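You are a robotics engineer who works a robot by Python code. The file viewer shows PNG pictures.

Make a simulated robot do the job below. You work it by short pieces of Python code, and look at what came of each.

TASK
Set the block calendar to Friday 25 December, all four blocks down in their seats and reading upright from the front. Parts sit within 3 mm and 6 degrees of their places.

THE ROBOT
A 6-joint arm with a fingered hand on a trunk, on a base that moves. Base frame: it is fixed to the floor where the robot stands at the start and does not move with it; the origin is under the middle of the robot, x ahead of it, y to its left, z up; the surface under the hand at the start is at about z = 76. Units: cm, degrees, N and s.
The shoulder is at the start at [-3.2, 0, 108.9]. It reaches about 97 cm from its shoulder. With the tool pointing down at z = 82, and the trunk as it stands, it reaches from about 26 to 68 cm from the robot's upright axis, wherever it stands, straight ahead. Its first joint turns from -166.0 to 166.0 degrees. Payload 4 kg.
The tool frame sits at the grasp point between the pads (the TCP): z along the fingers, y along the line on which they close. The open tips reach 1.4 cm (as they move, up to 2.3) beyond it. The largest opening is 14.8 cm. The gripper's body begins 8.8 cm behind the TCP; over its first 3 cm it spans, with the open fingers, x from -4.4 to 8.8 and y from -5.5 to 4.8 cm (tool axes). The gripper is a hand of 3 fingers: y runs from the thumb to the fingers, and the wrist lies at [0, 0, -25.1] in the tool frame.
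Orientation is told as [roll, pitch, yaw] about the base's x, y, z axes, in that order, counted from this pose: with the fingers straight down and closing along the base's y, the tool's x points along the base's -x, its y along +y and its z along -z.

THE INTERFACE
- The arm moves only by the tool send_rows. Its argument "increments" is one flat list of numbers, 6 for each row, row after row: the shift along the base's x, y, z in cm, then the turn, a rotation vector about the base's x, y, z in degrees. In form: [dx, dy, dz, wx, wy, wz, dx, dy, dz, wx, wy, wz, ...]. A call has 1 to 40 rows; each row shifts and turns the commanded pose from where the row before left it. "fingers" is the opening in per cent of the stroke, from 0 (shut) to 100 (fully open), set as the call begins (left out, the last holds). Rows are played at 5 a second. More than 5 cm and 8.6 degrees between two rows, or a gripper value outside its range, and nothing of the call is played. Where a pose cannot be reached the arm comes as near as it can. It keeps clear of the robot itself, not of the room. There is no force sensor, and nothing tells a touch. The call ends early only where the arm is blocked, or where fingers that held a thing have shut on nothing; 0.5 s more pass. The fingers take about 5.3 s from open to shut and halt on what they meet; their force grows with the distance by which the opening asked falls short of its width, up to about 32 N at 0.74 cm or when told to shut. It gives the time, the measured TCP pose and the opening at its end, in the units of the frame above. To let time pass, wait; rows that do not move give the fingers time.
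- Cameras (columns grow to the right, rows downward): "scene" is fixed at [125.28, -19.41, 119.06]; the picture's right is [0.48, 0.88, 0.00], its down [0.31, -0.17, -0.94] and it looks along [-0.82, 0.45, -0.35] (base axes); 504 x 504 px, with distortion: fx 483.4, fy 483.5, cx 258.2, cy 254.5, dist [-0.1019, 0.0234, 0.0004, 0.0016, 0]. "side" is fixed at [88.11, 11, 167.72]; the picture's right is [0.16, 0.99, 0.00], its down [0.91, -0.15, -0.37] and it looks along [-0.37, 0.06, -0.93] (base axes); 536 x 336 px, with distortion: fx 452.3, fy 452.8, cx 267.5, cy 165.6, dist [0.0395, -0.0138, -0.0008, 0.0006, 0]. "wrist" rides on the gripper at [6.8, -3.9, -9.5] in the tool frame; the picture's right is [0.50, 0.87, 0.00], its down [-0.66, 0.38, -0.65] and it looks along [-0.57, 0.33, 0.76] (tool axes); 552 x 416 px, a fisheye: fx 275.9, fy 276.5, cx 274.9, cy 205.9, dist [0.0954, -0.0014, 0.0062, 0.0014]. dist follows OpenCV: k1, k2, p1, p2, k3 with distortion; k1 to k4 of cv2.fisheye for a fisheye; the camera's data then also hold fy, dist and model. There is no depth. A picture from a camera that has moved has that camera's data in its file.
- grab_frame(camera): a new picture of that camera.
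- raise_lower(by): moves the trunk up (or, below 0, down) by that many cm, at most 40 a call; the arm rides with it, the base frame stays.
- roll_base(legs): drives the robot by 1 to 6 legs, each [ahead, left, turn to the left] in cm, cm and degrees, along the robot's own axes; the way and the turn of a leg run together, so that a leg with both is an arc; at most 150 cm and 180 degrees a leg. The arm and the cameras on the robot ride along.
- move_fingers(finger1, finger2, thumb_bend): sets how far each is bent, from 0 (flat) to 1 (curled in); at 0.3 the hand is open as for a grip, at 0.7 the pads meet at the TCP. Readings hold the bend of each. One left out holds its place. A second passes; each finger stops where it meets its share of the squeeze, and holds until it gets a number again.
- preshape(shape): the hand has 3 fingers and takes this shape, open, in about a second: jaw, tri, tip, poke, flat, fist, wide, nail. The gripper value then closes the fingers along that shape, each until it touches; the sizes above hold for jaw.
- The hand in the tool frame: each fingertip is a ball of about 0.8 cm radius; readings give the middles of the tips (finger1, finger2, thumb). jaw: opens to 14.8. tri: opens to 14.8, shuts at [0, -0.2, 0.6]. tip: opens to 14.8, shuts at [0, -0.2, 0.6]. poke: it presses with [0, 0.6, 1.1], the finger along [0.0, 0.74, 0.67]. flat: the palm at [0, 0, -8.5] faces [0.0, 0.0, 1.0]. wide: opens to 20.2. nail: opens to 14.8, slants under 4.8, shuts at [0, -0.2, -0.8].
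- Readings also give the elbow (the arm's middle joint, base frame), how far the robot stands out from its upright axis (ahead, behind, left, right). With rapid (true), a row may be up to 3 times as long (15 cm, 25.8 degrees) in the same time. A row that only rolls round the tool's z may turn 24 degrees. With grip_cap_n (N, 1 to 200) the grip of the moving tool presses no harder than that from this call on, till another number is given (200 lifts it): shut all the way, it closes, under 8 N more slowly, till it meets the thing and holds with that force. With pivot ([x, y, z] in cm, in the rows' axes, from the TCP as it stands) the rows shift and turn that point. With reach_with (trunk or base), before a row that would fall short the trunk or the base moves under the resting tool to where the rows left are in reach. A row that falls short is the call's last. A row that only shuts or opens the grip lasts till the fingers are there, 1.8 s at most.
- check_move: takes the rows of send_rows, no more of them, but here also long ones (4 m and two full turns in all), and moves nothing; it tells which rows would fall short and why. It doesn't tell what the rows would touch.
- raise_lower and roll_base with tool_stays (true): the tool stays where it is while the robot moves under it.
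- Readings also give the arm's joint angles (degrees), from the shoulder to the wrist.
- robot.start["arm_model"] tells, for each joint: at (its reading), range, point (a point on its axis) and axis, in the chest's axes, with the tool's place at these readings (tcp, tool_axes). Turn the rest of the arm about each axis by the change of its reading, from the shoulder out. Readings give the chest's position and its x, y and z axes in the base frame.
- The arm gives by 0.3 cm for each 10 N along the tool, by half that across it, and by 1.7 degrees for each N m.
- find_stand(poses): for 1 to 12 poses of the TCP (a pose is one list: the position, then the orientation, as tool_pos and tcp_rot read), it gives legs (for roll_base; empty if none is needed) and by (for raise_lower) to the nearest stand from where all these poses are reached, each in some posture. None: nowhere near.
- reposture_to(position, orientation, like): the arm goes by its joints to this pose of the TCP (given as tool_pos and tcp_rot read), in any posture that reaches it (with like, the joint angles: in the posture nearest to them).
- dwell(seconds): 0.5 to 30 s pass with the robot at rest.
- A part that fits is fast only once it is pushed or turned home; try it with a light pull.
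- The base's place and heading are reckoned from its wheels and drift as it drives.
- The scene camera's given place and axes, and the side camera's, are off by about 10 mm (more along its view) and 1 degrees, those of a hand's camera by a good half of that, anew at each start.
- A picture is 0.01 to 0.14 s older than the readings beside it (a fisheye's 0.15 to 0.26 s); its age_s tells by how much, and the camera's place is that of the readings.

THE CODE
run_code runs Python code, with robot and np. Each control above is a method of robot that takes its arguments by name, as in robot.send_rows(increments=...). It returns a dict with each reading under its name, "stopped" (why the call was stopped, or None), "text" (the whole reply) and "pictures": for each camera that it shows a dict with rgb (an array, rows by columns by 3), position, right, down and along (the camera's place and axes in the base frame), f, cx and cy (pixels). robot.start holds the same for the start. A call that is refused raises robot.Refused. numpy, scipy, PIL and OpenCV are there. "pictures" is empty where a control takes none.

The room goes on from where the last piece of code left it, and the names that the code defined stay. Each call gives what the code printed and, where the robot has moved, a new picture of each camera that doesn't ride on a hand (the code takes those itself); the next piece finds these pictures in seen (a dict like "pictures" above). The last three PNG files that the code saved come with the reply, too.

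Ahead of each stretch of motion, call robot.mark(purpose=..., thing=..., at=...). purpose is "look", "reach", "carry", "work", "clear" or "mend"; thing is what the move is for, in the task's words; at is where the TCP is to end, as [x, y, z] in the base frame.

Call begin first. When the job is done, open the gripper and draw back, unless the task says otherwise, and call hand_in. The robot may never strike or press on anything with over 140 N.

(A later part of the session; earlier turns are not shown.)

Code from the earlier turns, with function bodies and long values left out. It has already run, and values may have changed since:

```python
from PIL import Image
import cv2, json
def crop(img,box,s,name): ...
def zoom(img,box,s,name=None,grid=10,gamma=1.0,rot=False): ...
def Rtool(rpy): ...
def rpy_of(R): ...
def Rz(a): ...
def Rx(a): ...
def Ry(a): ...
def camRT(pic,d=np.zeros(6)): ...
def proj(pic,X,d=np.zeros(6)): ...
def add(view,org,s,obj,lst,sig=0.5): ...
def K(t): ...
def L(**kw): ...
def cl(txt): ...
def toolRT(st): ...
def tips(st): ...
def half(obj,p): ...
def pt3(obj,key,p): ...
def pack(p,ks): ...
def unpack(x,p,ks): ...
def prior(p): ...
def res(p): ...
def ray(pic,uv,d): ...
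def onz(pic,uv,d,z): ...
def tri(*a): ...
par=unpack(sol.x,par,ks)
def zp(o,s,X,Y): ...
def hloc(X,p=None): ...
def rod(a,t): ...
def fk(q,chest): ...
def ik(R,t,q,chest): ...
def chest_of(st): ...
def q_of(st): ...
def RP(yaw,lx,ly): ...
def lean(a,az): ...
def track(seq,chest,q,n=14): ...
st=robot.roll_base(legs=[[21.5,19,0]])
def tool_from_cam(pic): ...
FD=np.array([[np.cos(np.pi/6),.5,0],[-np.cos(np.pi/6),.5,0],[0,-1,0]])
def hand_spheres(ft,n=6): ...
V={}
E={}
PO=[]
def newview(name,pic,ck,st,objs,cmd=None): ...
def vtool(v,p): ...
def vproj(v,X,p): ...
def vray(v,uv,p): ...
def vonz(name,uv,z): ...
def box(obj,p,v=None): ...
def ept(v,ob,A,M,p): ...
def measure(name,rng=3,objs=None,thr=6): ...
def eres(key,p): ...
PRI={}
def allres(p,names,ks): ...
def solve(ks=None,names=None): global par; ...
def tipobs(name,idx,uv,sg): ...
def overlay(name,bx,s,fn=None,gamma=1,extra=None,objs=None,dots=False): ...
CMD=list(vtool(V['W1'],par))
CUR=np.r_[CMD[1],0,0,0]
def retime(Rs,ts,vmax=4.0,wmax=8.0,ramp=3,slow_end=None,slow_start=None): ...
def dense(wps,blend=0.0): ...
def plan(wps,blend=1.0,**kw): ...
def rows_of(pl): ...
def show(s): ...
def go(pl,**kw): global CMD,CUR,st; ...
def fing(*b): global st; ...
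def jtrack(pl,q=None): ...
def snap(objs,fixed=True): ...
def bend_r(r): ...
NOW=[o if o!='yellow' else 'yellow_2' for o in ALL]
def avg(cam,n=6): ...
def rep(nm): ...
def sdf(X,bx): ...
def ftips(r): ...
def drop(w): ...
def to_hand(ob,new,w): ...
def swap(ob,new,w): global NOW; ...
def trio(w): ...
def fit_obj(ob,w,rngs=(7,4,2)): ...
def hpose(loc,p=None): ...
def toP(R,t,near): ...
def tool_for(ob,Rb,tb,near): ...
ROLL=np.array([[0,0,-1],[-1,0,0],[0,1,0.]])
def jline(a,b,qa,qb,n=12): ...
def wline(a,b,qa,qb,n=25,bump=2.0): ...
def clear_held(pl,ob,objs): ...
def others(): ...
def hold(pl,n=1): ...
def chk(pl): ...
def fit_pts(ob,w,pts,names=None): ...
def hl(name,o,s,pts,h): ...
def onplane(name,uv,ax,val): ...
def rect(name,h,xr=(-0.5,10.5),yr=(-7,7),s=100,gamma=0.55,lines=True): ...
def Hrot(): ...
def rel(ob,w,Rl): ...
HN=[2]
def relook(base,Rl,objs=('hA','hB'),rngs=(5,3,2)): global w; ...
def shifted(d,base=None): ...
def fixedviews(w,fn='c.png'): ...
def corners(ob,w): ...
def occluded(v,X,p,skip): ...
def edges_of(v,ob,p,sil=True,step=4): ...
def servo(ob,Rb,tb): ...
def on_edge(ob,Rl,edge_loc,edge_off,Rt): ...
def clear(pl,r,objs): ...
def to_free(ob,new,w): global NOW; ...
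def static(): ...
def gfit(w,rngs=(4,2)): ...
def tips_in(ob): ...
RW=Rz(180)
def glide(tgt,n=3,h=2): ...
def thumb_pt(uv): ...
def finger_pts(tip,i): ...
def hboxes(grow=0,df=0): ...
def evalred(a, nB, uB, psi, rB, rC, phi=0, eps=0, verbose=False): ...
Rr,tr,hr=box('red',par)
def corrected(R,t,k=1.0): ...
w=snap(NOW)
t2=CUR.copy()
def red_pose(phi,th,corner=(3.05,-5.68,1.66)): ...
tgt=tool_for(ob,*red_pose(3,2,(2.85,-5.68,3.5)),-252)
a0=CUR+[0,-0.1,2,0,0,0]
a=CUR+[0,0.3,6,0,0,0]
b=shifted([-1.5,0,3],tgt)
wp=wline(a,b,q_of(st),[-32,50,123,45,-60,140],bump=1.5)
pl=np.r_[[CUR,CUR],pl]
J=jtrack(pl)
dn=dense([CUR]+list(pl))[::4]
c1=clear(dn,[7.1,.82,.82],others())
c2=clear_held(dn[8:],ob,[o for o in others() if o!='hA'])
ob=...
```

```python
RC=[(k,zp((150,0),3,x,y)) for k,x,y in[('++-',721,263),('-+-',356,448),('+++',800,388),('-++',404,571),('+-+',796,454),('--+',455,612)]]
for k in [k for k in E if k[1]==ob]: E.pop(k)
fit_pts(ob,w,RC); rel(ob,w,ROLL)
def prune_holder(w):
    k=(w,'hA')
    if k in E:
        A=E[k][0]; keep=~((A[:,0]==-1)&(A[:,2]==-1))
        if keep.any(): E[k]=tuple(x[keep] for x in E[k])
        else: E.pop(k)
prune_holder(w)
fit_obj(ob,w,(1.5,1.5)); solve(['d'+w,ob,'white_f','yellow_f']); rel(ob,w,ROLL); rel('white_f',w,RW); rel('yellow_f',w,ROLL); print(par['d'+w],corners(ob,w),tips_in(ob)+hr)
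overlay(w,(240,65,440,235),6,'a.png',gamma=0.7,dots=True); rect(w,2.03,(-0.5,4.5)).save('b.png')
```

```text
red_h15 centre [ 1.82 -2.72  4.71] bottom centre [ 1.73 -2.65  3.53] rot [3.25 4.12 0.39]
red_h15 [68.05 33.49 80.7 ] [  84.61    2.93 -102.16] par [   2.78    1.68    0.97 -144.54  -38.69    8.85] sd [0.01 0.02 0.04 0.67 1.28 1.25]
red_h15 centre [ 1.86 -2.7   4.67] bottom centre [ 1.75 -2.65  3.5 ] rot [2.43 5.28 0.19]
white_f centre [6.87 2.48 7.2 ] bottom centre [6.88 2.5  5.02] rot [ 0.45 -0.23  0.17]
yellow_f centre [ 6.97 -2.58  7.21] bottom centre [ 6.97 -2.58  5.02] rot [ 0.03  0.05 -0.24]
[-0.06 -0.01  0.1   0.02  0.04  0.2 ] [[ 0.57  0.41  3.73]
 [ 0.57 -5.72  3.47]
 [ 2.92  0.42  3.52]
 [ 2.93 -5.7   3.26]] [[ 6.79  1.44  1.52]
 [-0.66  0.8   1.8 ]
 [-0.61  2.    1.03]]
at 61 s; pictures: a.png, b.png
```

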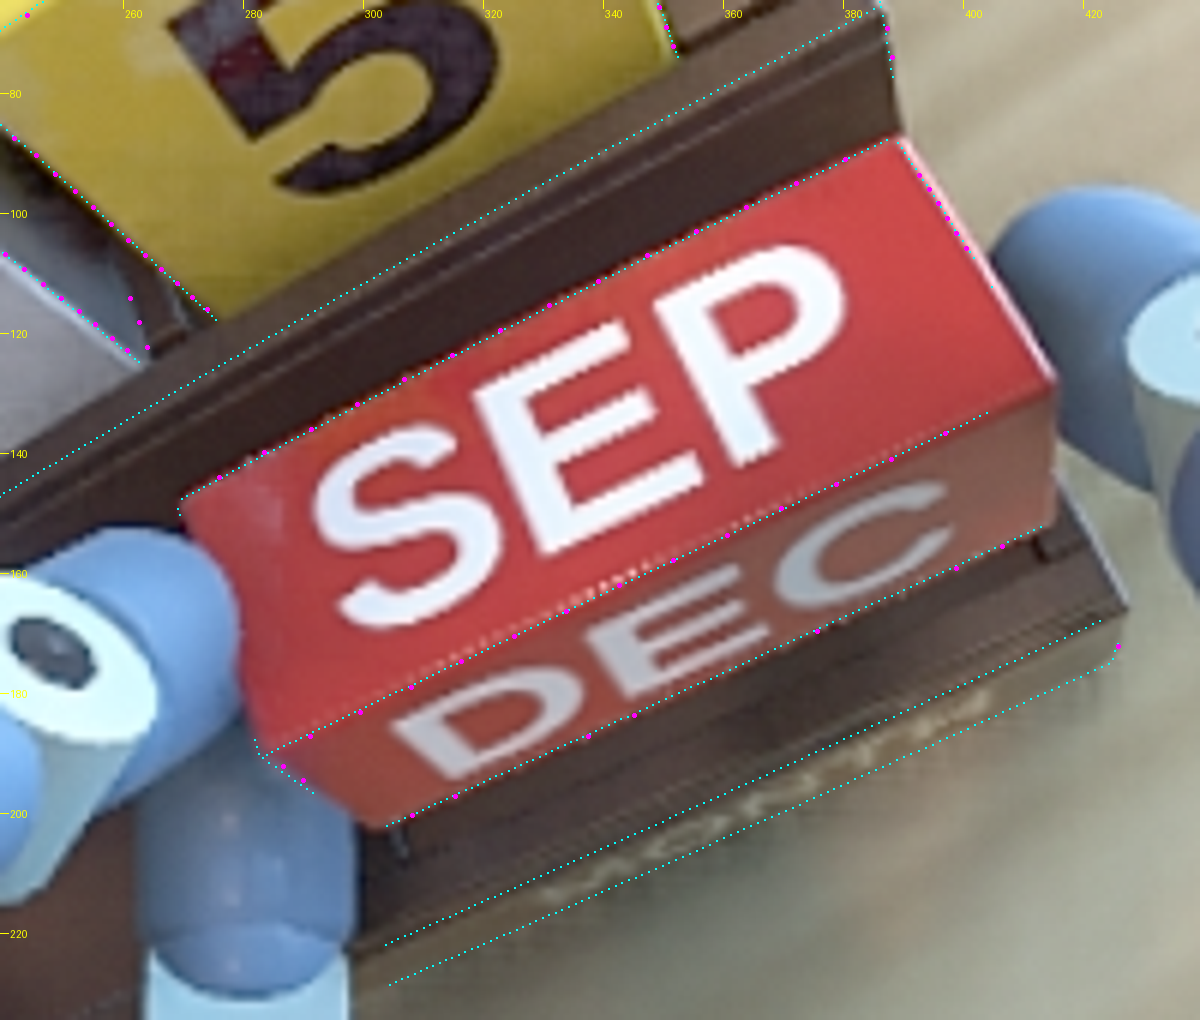

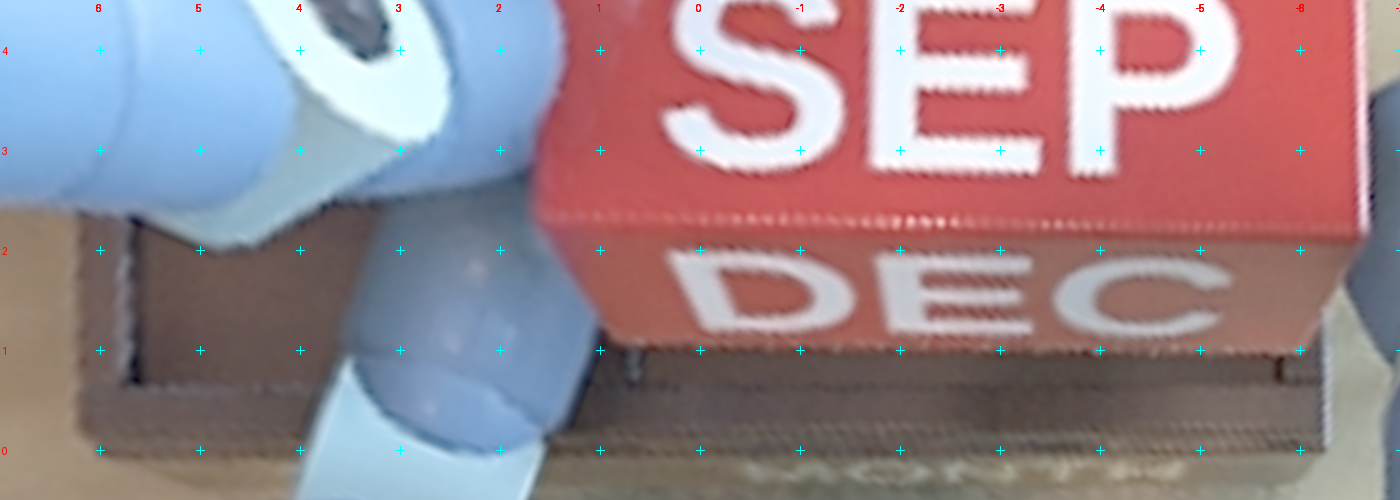

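```python
RC=[(k,zp((240,65),6,x,y)) for k,x,y in[('++-',905,133),('-+-',178,502),('+++',1058,381),('-++',254,753),('+-+',1052,524),('--+',372,833)]]
def add_pts(ob,w,pts,sg=0.5):
    def f(p,v):
        R,t,h=box(ob,p,v); return np.array([K(k) for k,_ in pts])*(h-0.01)@R.T+t
    PO.append((w,f,np.array([u for _,u in pts],float),sg))
add_pts(ob,w,RC); solve([ob],trio(w)); rel(ob,w,ROLL); print(corners(ob,w))
REF=[w]
def inhand_shift(w0,w1,bx):
    a=V[w0]['pic']['rgb'][bx[1]:bx[3],bx[0]:bx[2],1].astype(np.float32); b=V[w1]['pic']['rgb'][...,1].astype(np.float32)
    r=cv2.matchTemplate(b[bx[1]-12:bx[3]+12,bx[0]-12:bx[2]+12],a,cv2.TM_CCOEFF_NORMED); y,x=np.unravel_index(r.argmax(),r.shape)
    if 0<x<24 and 0<y<24: return np.array([x-12+.5*(r[y,x-1]-r[y,x+1])/(r[y,x-1]-2*r[y,x]+r[y,x+1]),y-12+.5*(r[y-1,x]-r[y+1,x])/(r[y-1,x]-2*r[y,x]+r[y+1,x]),r.max()])
    return np.array([x-12,y-12,r.max()])
def lookonly():
    global w
    w=snap(NOW)
    for r in(4,2,1.5): measure(w,r,[o for o in others() if o not in('board','hC')]); prune_holder(w); solve(['d'+w],[w])
    print('d',par['d'+w],'err',vtool(V[w],par)[1]-CMD[1]); rep(w)
go(glide(servo(ob,*red_pose(3,2.3,(3.06,-5.67,2.35))),3))
lookonly(); rel(ob,w,ROLL); print(corners(ob,w),[inhand_shift(REF[0],w,b) for b in[(288,130,325,175),(350,98,390,145),(305,160,375,196)]])
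overlay(w,(240,65,440,235),6,'a.png',gamma=0.7); rect(w,2.03,(-0.5,4.5)).save('b.png')
```

```text
red_h15 centre [ 1.85 -2.71  4.68] bottom centre [ 1.74 -2.67  3.5 ] rot [ 1.91  5.5  -0.08]
[[ 0.55 -5.74  3.51]
 [ 0.57  0.39  3.72]
 [ 2.91 -5.74  3.29]
 [ 2.93  0.4   3.49]]
{'t': 62.5, 'tool_pos': [68.3, 37.05, 80.56], 'tcp_rot': [-53.4, 21.7, 93.9], 'finger_gap': 5.98, 'bend': [0.37, 0.7, 0.69], 'fingertips': [[6.06, 3.46, 0.59], [-0.78, 0.41, 0.55], [-0.03, -0.81, 0.6]], 'joint angles': [-36.6, 47.4, 0.0, 113.6, 55.9, -53.5, 138.4], 'chest position': [10.61, 14.28, 109.38], 'stopped': None}
rows 5 err [ 0.18  0.1  -0.08] [0.12 0.08 0.1 ]
d [ 0.01 -0.05 -0.11  0.03  0.05  0.3 ] err [ 0.17 -0.05 -0.18]
W27 {'white_f': '82 0.03/0.22', 'yellow_f': '53 0.06/0.18', 'hA': '7 -0.20/0.20', 'hB': '16 -0.28/0.30'}
red_h15 centre [ 2.03 -2.54  3.71] bottom centre [ 1.97 -2.49  2.53] rot [2.59 3.1  0.08]
[[ 0.79  0.57  2.73]
 [ 0.79 -5.56  2.46]
 [ 3.15  0.58  2.61]
 [ 3.15 -5.55  2.33]] [array([0.02, 0.  , 1.  ]), array([0.03, 0.01, 1.  ]), array([-0.03, -0.03,  0.98])]
at 63 s; pictures: scene, side, a.png, b.png
```

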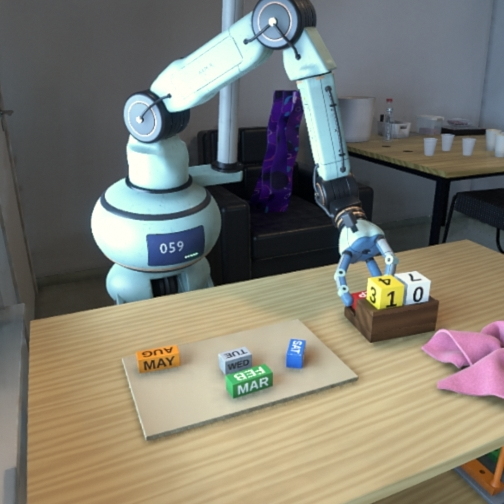

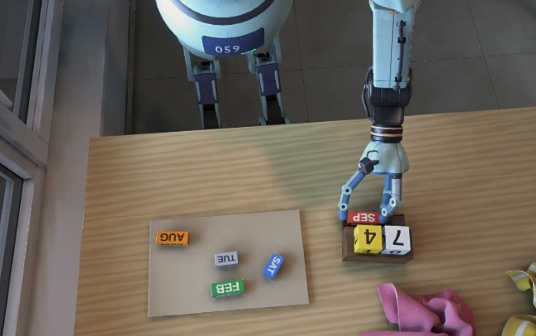

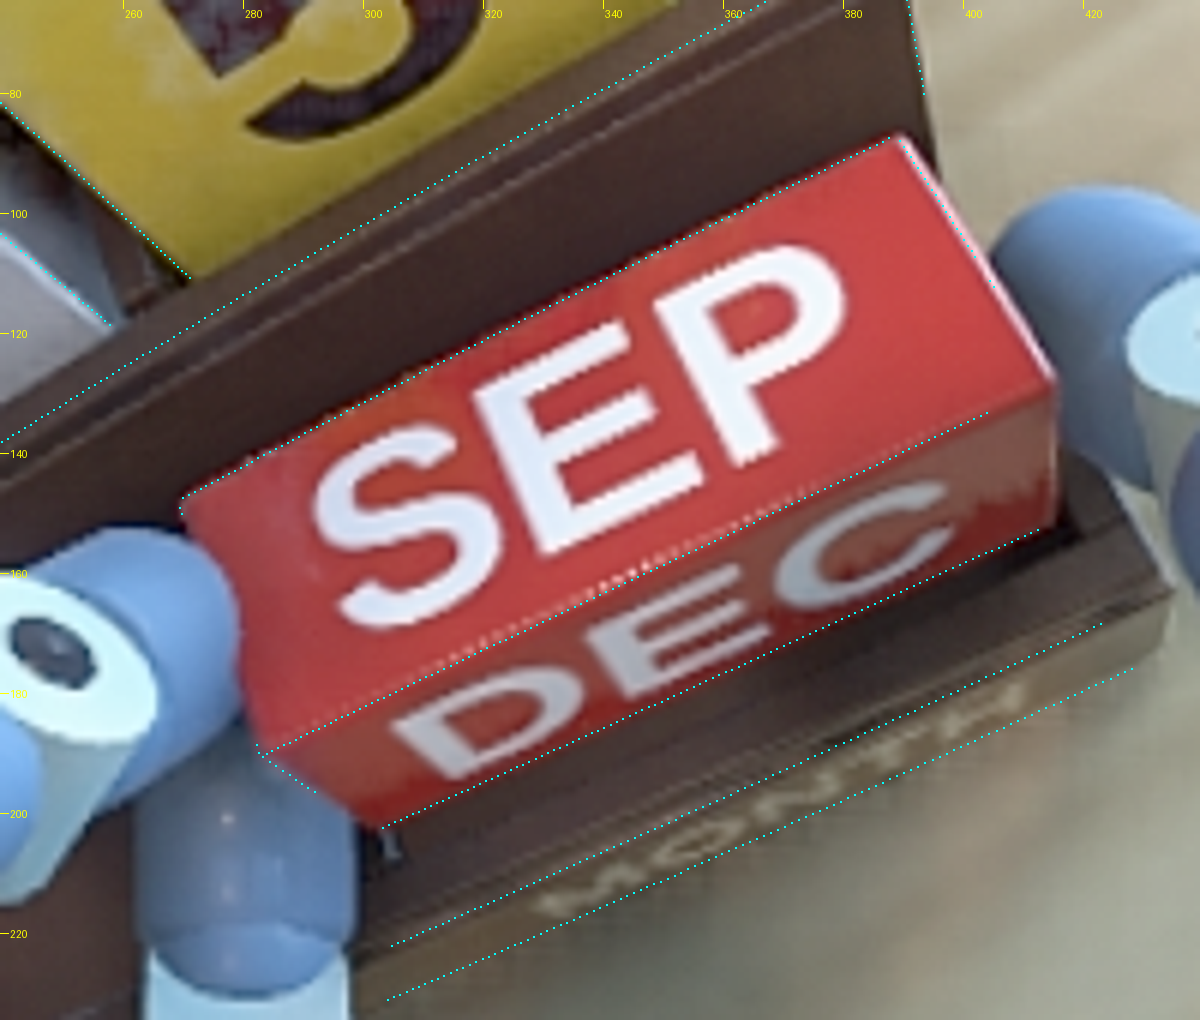

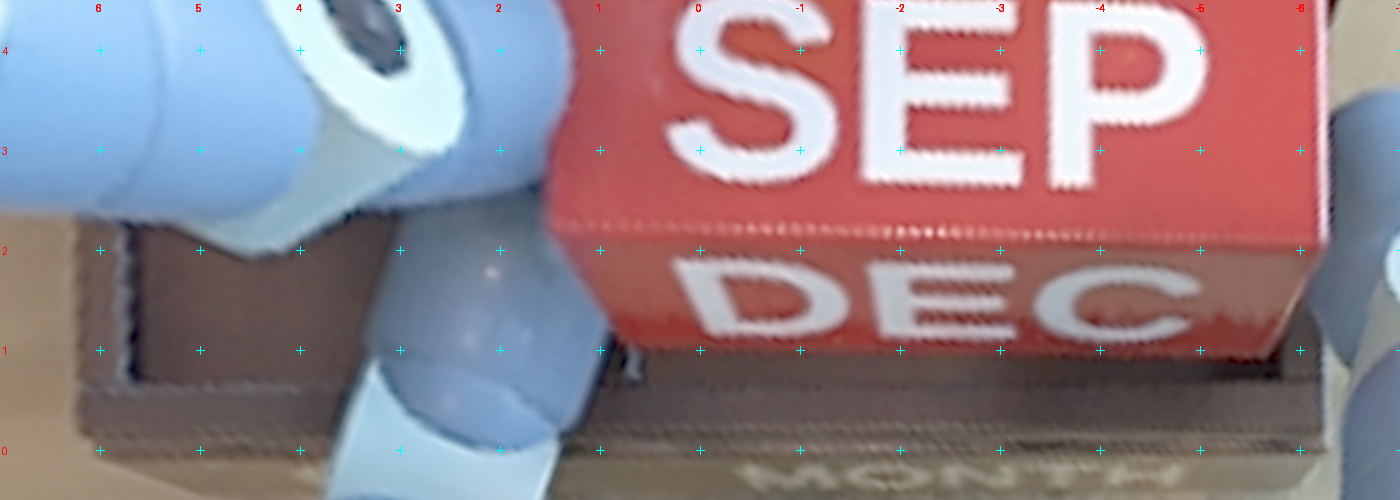

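```python
def hboxes(grow=0,df=0):
    Wh=6.25; h1=2.14; B=[(0.05,9.8,-Wh,Wh,1.75+df),(4.17,9.8,-Wh,Wh,5.03+df),(0.1,.6,-Wh,Wh,h1),(3.16,3.65,-Wh,Wh,h1),(0.1,3.6,-Wh,-5.78,h1),(0.1,3.6,5.66,Wh,h1),(0.1,3.6,.58,1.1,h1),
       (4.17,4.67,-Wh,Wh,5.5),(9.2,9.8,-Wh,Wh,5.85),(4.17,9.8,-Wh,-4.82,5.5),(4.17,9.8,4.72,Wh,5.5),(4.17,9.8,-.3,.2,5.5)]
    return [(Hrot(),hpose([(a+b)/2,(c+d)/2,z/2]),np.array([b-a,d-c,z])/2+grow) for a,b,c,d,z in B]
pl=hold(np.array([shifted([-0.05,-0.08,-0.03]),shifted([-0.06,-0.1,-0.1]),shifted([-0.06,-0.1,-0.25]),shifted([-0.06,-0.1,-0.42]),shifted([-0.06,-0.1,-0.55])]),2)
print(clear(pl[-1:],[7,.85,.82],['white_f']))
go(pl); lookonly(); rel(ob,w,ROLL); print(corners(ob,w),[inhand_shift(REF[0],w,b) for b in[(288,130,325,175),(350,98,390,145),(305,160,375,190)]])
overlay(w,(240,65,440,235),6,'a.png',gamma=0.7); rect(w,2.14,(-0.5,4.5)).save('b.png'); fixedviews(w)
```

```text
{'white_f': 1.97, 'table': 2.32, 'holder': 0.21}
{'t': 64.4, 'tool_pos': [68.06, 36.9, 80.02], 'tcp_rot': [-53.4, 21.8, 93.8], 'finger_gap': 5.92, 'bend': [0.36, 0.69, 0.7], 'fingertips': [[6.15, 3.37, 0.58], [-0.67, 0.38, 0.67], [0.0, -0.86, 0.75]], 'joint angles': [-36.6, 47.9, 0.0, 113.6, 55.5, -53.9, 138.9], 'chest position': [10.59, 14.29, 109.38], 'stopped': None}
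rows 7 err [ 0.02  0.04 -0.07] [0.02 0.08 0.  ]
d [ 0.09 -0.13  0.03  0.03  0.08  0.17] err [ 0.1  -0.13 -0.03]
W28 {'white_f': '82 0.02/0.18', 'yellow_f': '48 0.01/0.17', 'hA': '7 -0.33/0.49', 'hB': '16 -0.31/0.32'}
red_h15 centre [ 1.91 -2.74  3.32] bottom centre [ 1.85 -2.69  2.14] rot [ 2.44  3.02 -0.01]
[[ 0.67 -5.75  2.07]
 [ 0.67  0.38  2.33]
 [ 3.03 -5.75  1.95]
 [ 3.04  0.38  2.21]] [array([-1.14, -0.6 ,  0.97]), array([-1.57, -1.79,  0.97]), array([-0.94, -1.25,  0.84])]
at 64 s; pictures: scene, side, a.png, b.png, c.png
```

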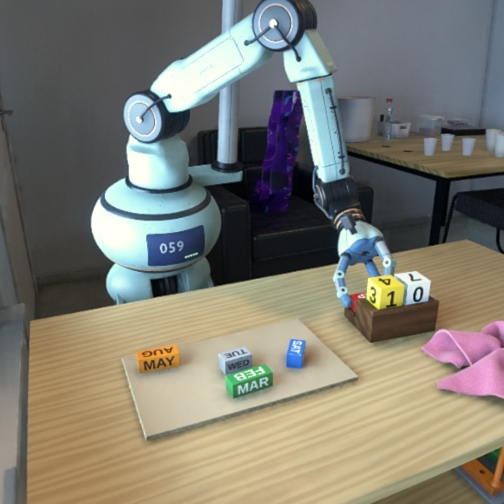

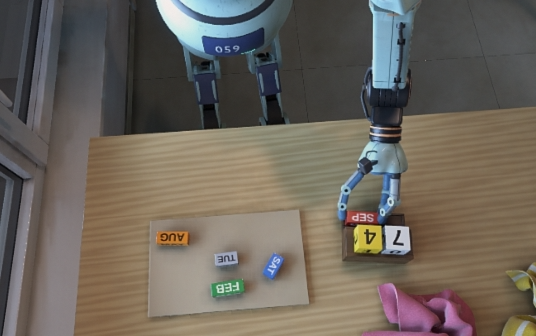

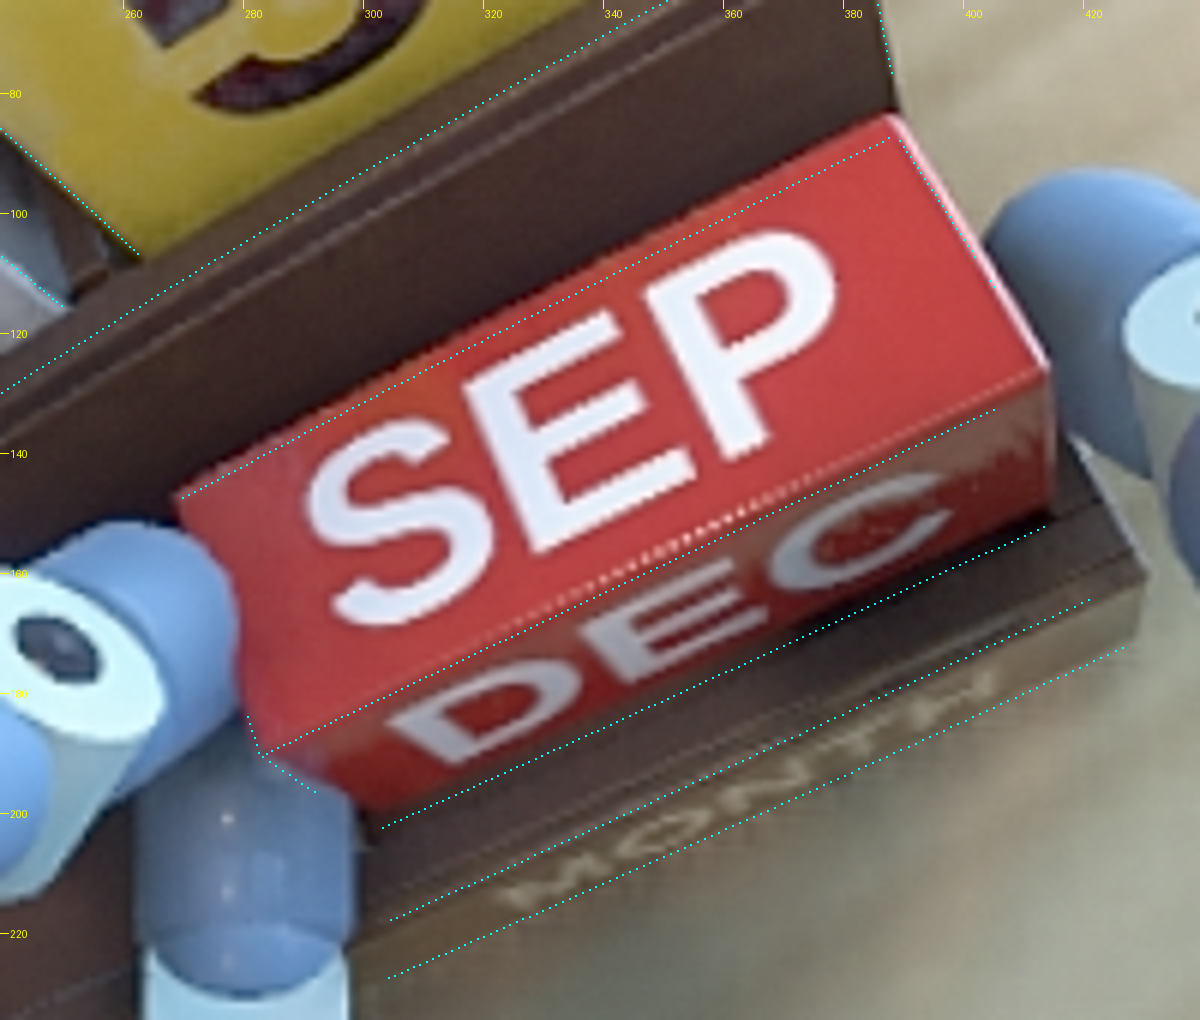

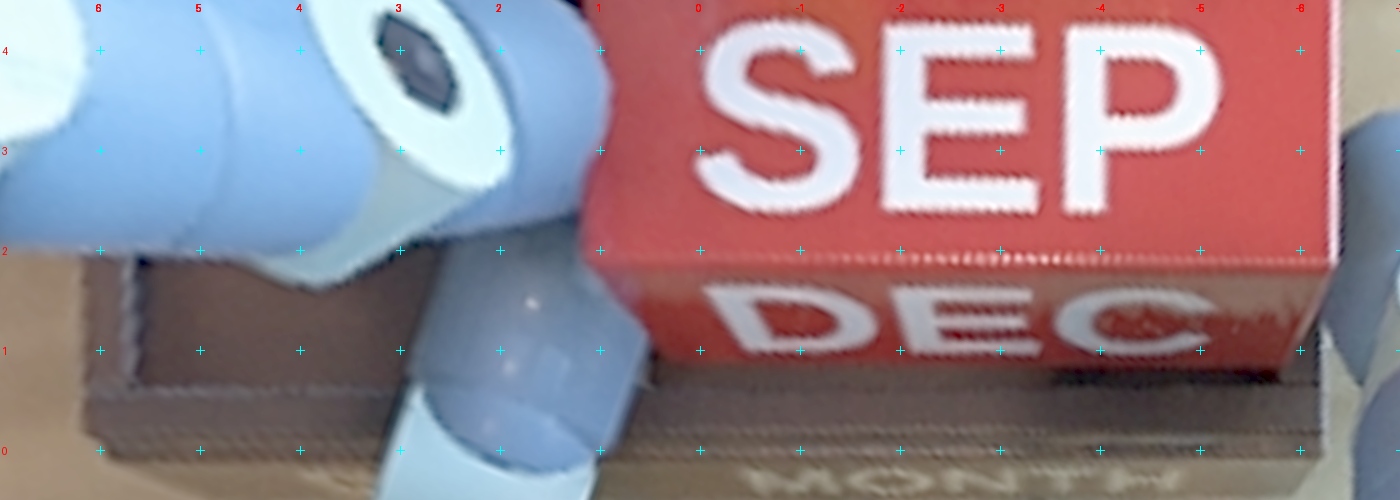

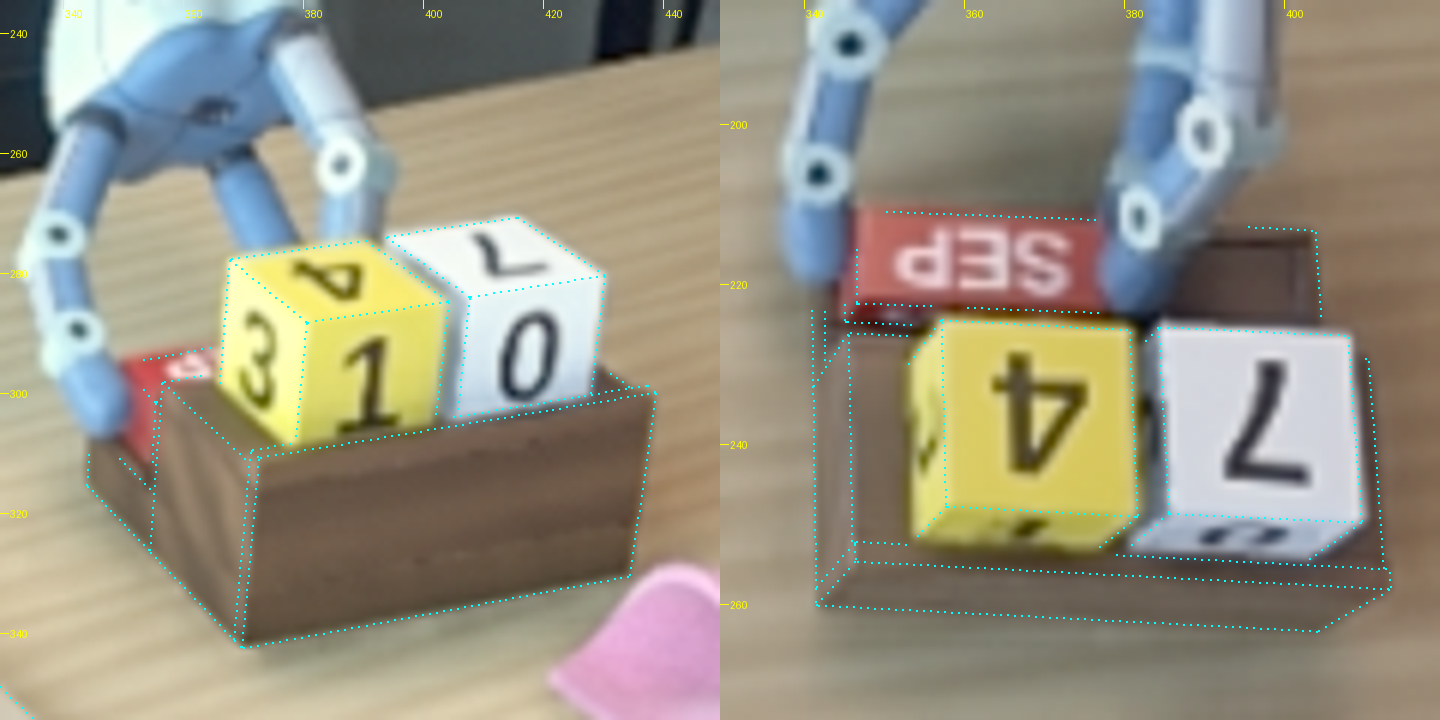

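```python
def refit(base,Rl,org,s,pts):
    global ob
    HN[0]+=1; new=base+'_h%d'%HN[0]; to_hand(ob,new,w); ob=new; RC=[(k,zp(org,s,x,y)) for k,x,y in pts]
    fit_pts(ob,w,RC); add_pts(ob,w,RC); fit_obj(ob,w,(1.5,1.5)); rel(ob,w,Rl); print(corners(ob,w)); REF[0]=w
refit('red',ROLL,(240,65),6,[('++-',895,109),('-+-',172,492),('+++',1052,368),('-++',250,748),('+-+',1052,510),('--+',368,818)])
print(tips_in(ob)+hr)
overlay(w,(240,65,440,235),6,'a.png',gamma=0.7,dots=True)
im=Image.new('RGB',(1440,720)); im.paste(zoom(V['S'+w[1:]]['pic']['rgb'],(332,285,372,325),18,gamma=.7),(0,0)); im.paste(zoom(V['D'+w[1:]]['pic']['rgb'],(335,200,375,240),18,gamma=.7),(720,0)); im.save('b.png')
im=Image.new('RGB',(1440,720)); im.paste(zoom(V[w]['pic']['rgb'],(390,125,435,170),16,gamma=.55),(720,0)); im.paste(zoom(V[w]['pic']['rgb'],(285,180,330,225),16,gamma=.55),(0,0)); im.save('c.png')
```

```text
red_h16 [68.21 33.38 79.41] [  89.08    0.94 -102.64] par [   2.88    1.58    0.96 -143.69  -35.57   11.19] sd [0.02 0.02 0.03 0.51 0.89 0.82]
red_h16 centre [ 2.   -2.76  3.41] bottom centre [ 1.98 -2.74  2.23] rot [ 0.94  0.92 -0.28]
[[ 0.78 -5.81  2.2 ]
 [ 0.81  0.33  2.3 ]
 [ 3.15 -5.82  2.16]
 [ 3.18  0.32  2.26]]
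[[ 6.8   1.33  1.5 ]
 [-0.63  0.85  1.79]
 [-0.62  2.    0.96]]
at 64 s; pictures: a.png, b.png, c.png
```

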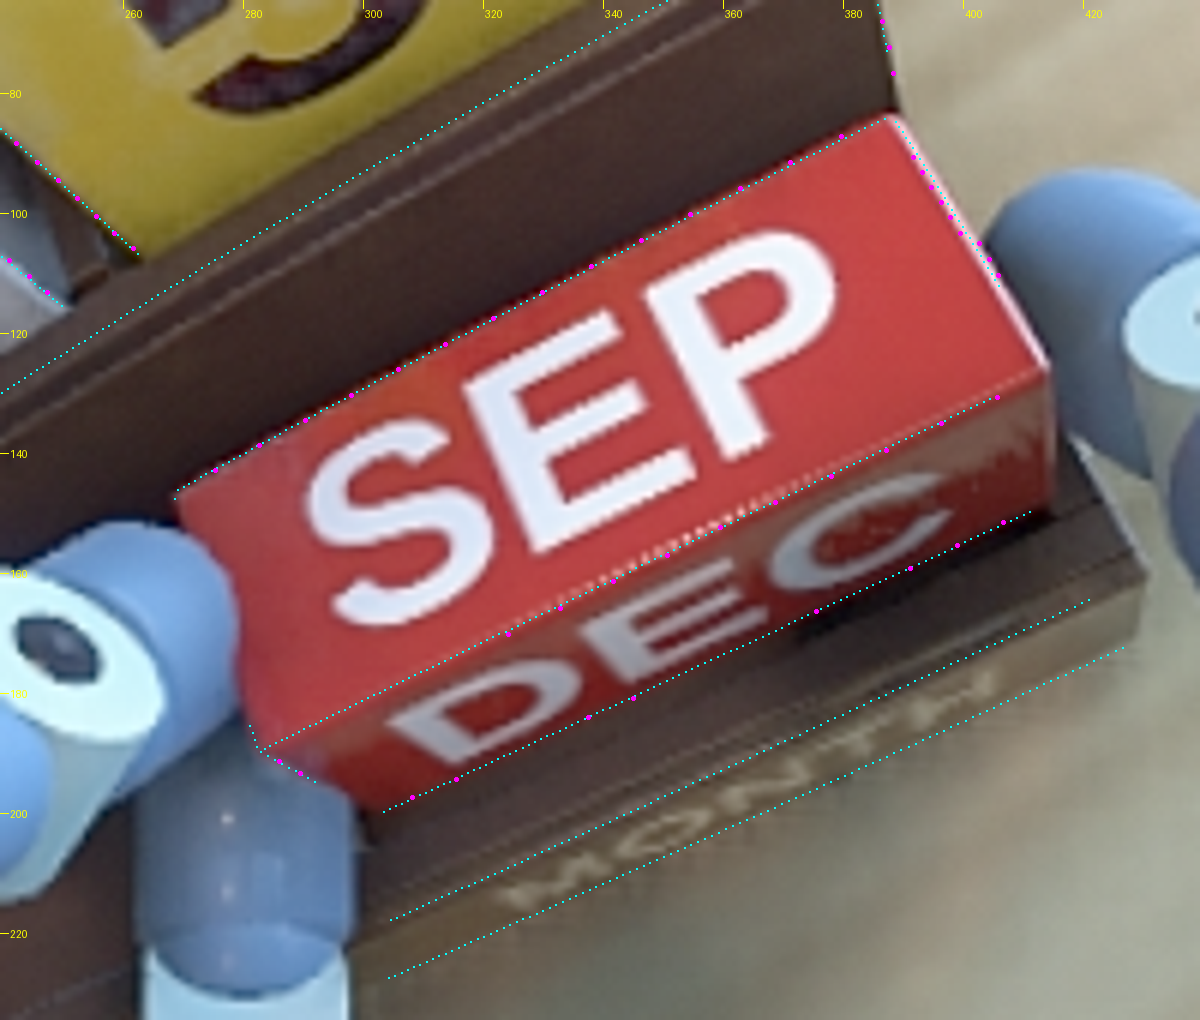

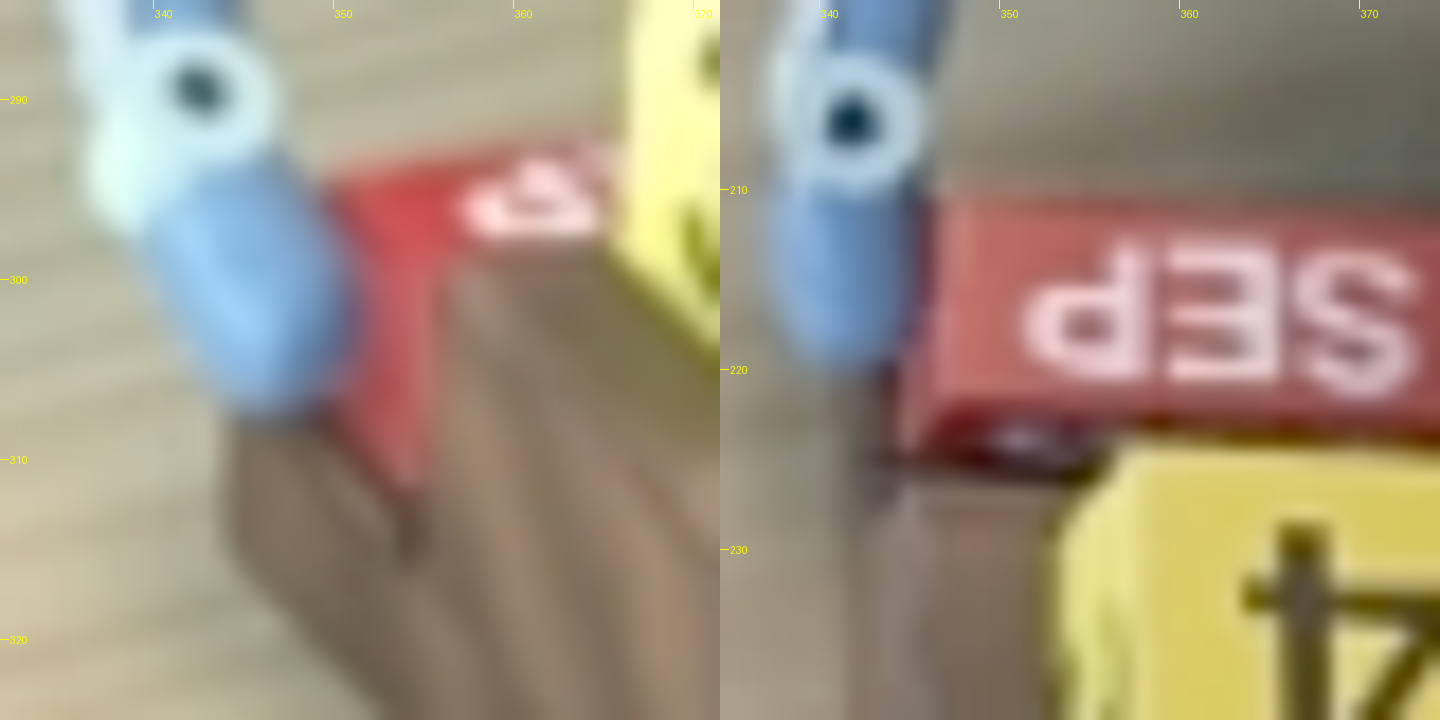

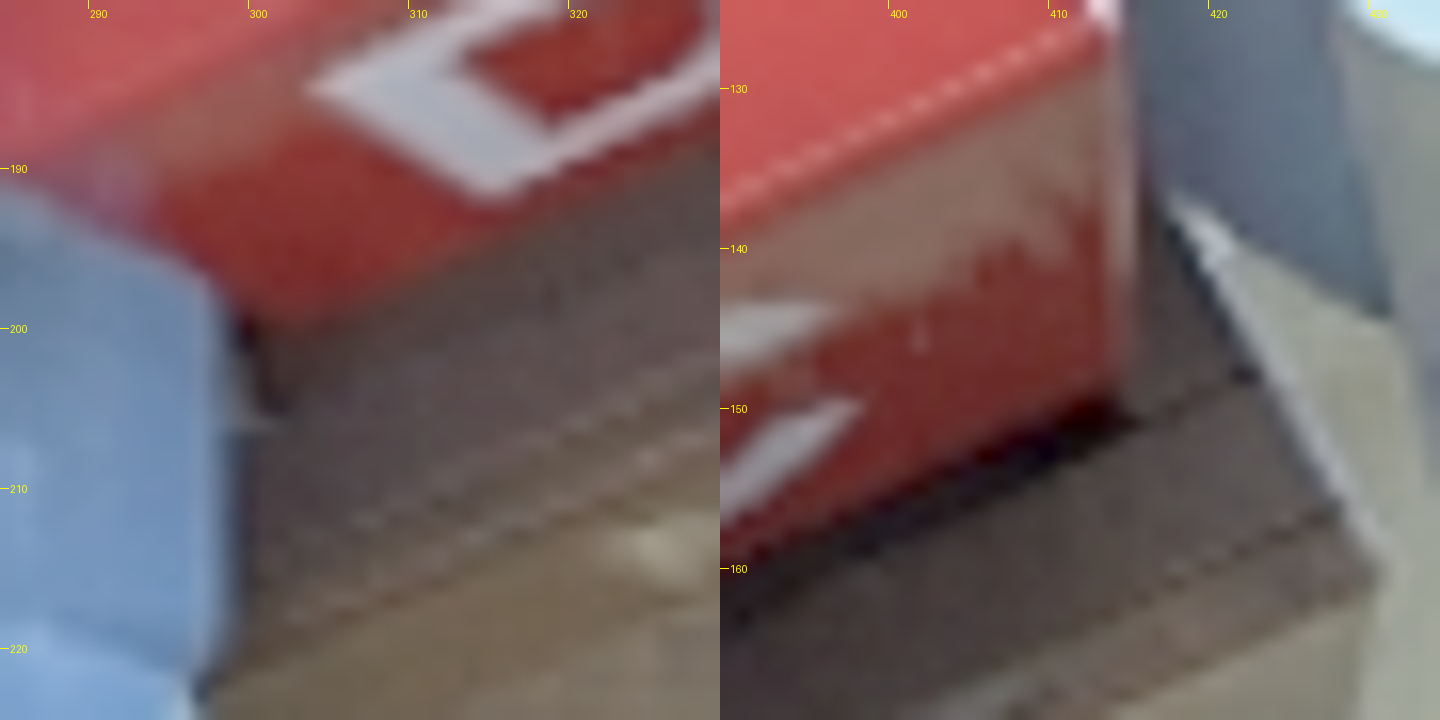

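```python
robot.mark(purpose='mend',thing='red month block (DEC)',at=[float(x) for x in shifted([-0.06,0.16,0])[:3]])
pl=hold(np.array([shifted([-0.02,0.05,0.14]),shifted([-0.06,0.16,0.2]),shifted([-0.06,0.16,0.12]),shifted([-0.06,0.16,0.0])]),2)
go(pl); lookonly(); print([inhand_shift(r,w,b) for r in('W26',REF[0]) for b in[(288,130,325,175),(350,98,390,145),(305,160,375,190)]])
print(corners('red_h15',w),corners(ob,w))
overlay(w,(240,65,440,235),6,'a.png',gamma=0.7); rect(w,2.14,(-0.5,4.5)).save('b.png')
```

```text
{'t': 66.1, 'tool_pos': [67.91, 36.9, 80.07], 'tcp_rot': [-53.4, 21.8, 93.9], 'finger_gap': 6.09, 'bend': [0.36, 0.7, 0.68], 'fingertips': [[6.18, 3.28, 0.64], [-0.6, 0.37, 0.65], [-0.07, -0.99, 0.63]], 'joint angles': [-36.7, 48.0, 0.0, 113.7, 55.6, -53.9, 139.0], 'chest position': [10.59, 14.28, 109.38], 'stopped': None}
rows 6 err [-0.11 -0.13 -0.02] [0.02 0.08 0.1 ]
d [ 0.04 -0.12  0.01  0.04  0.08  0.26] err [-0.04 -0.21 -0.06]
W29 {'white_f': '82 0.06/0.21', 'yellow_f': '47 0.05/0.16', 'hA': '7 -0.11/0.11', 'hB': '16 -0.35/0.39'}
[array([ 0.01, -1.18,  0.98]), array([-0.42, -3.26,  0.97]), array([ 0.83, -2.26,  0.8 ]), array([ 1.48, -0.59,  0.97]), array([ 1.1 , -1.41,  0.98]), array([ 1.81, -1.01,  0.97])]
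[[ 0.49 -5.7   2.04]
 [ 0.49  0.43  2.31]
 [ 2.85 -5.7   1.92]
 [ 2.85  0.43  2.18]] [[ 0.61 -5.76  2.17]
 [ 0.63  0.38  2.27]
 [ 2.97 -5.76  2.13]
 [ 3.    0.37  2.23]]
at 66 s; pictures: scene, side, a.png, b.png
```

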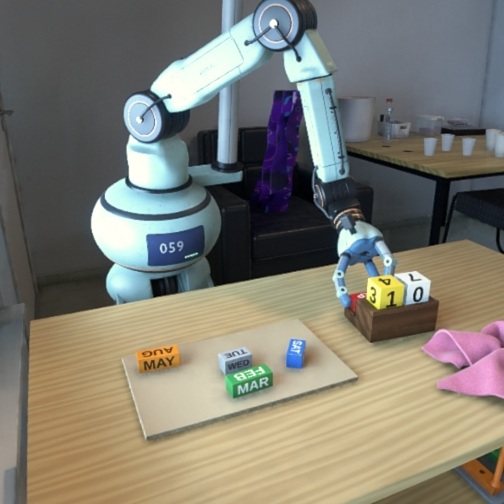

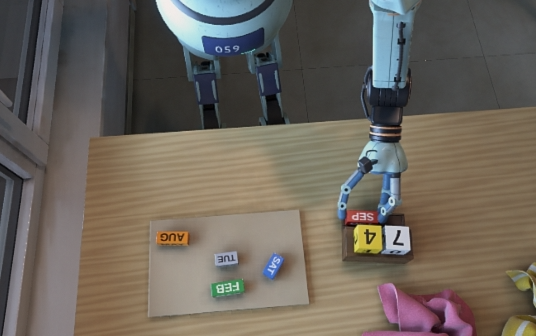

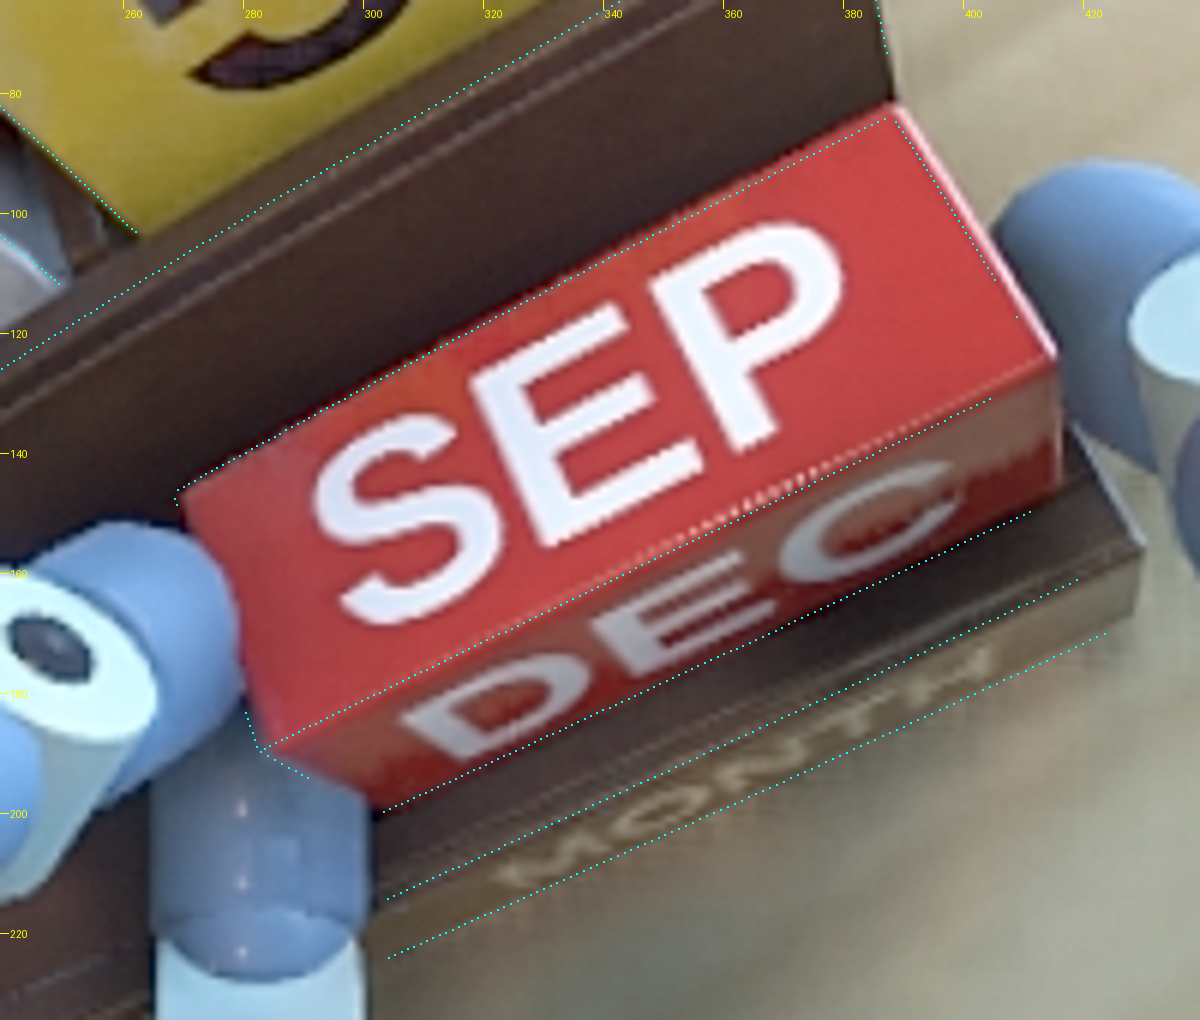

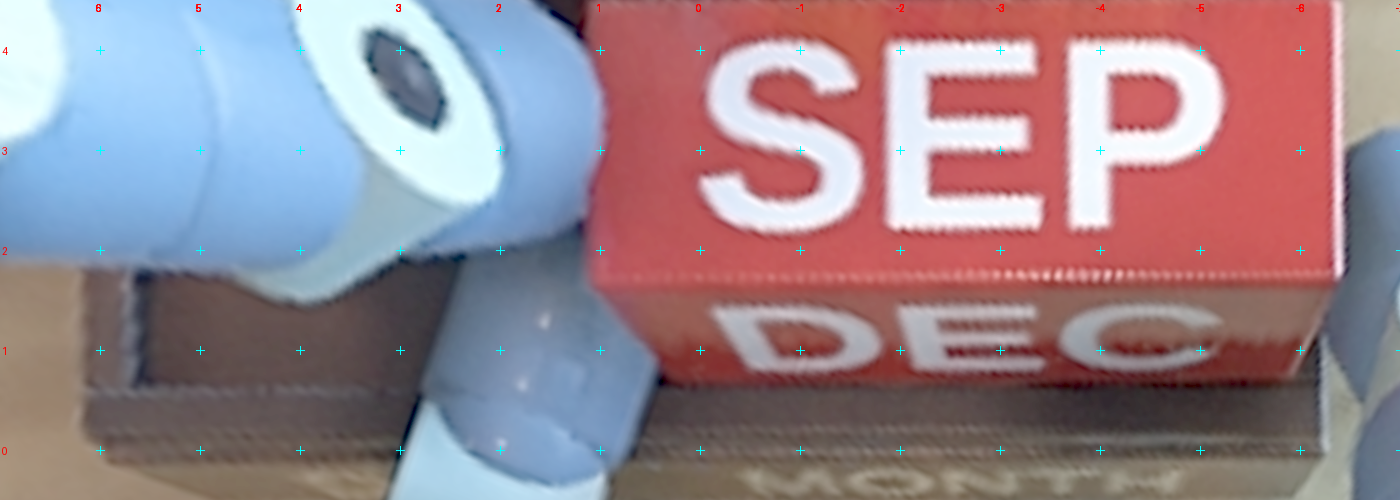

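```python
refit('red',ROLL,(240,65),6,[('++-',898,98),('-+-',180,494),('+++',1060,355),('-++',260,752),('+-+',1060,488),('--+',378,812)])
t1=servo(ob,*red_pose(7.5,3.2,(2.92,-5.5,2.42)))
pl=hold(np.array([shifted([0,0,0.4]),(shifted([0,0,0.65])+t1)/2,t1]),3); print(t1-CUR)
go(pl); lookonly(); print([inhand_shift(REF[0],w,b) for b in[(288,130,325,175),(350,98,390,145),(305,160,375,190)]]); print(corners(ob,w))
overlay(w,(240,65,440,235),6,'a.png',gamma=0.7); rect(w,2.14,(-0.5,4.5)).save('b.png')
```

```text
red_h17 [68.05 33.39 79.39] [  89.83    0.14 -101.83] par [   2.95    1.6     0.97 -143.14  -34.02   10.76] sd [0.01 0.02 0.03 0.48 0.85 0.82]
red_h17 centre [ 1.84 -2.79  3.39] bottom centre [ 1.84 -2.79  2.21] rot [0.13 0.17 0.53]
[[ 0.63  0.27  2.22]
 [ 0.68 -5.87  2.21]
 [ 2.99  0.29  2.21]
 [ 3.05 -5.84  2.2 ]]
[ 0.22  0.2   0.8  -1.93  6.76 -3.28]
{'t': 67.8, 'tool_pos': [68.34, 37.03, 80.78], 'tcp_rot': [-46.9, 16.9, 95.7], 'finger_gap': 6.03, 'bend': [0.37, 0.69, 0.68], 'fingertips': [[6.02, 3.35, 0.59], [-0.91, 0.27, 0.58], [0.0, -1.08, 0.56]], 'joint angles': [-34.7, 43.6, 0.0, 113.5, 57.8, -43.5, 136.4], 'chest position': [10.62, 14.29, 109.38], 'stopped': None}
rows 6 err [ 0.1 -0.2 -0.1] [-0.14  0.07  0.07]
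d [-0.   -0.09 -0.02  0.02  0.05  0.13] err [ 0.04 -0.25 -0.19]
W30 {'white_f': '82 -0.07/0.15', 'yellow_f': '54 -0.08/0.16', 'hA': '5 -0.55/0.65', 'hB': '14 -0.26/0.30'}
[array([-0.75,  1.85,  0.98]), array([-0.11,  3.71,  0.98]), array([-1.94,  2.73,  0.88])]
[[ 0.65 -5.55  2.62]
 [ 0.66  0.58  2.94]
 [ 2.99 -5.53  2.31]
 [ 3.    0.59  2.63]]
at 68 s; pictures: scene, side, a.png, b.png
```

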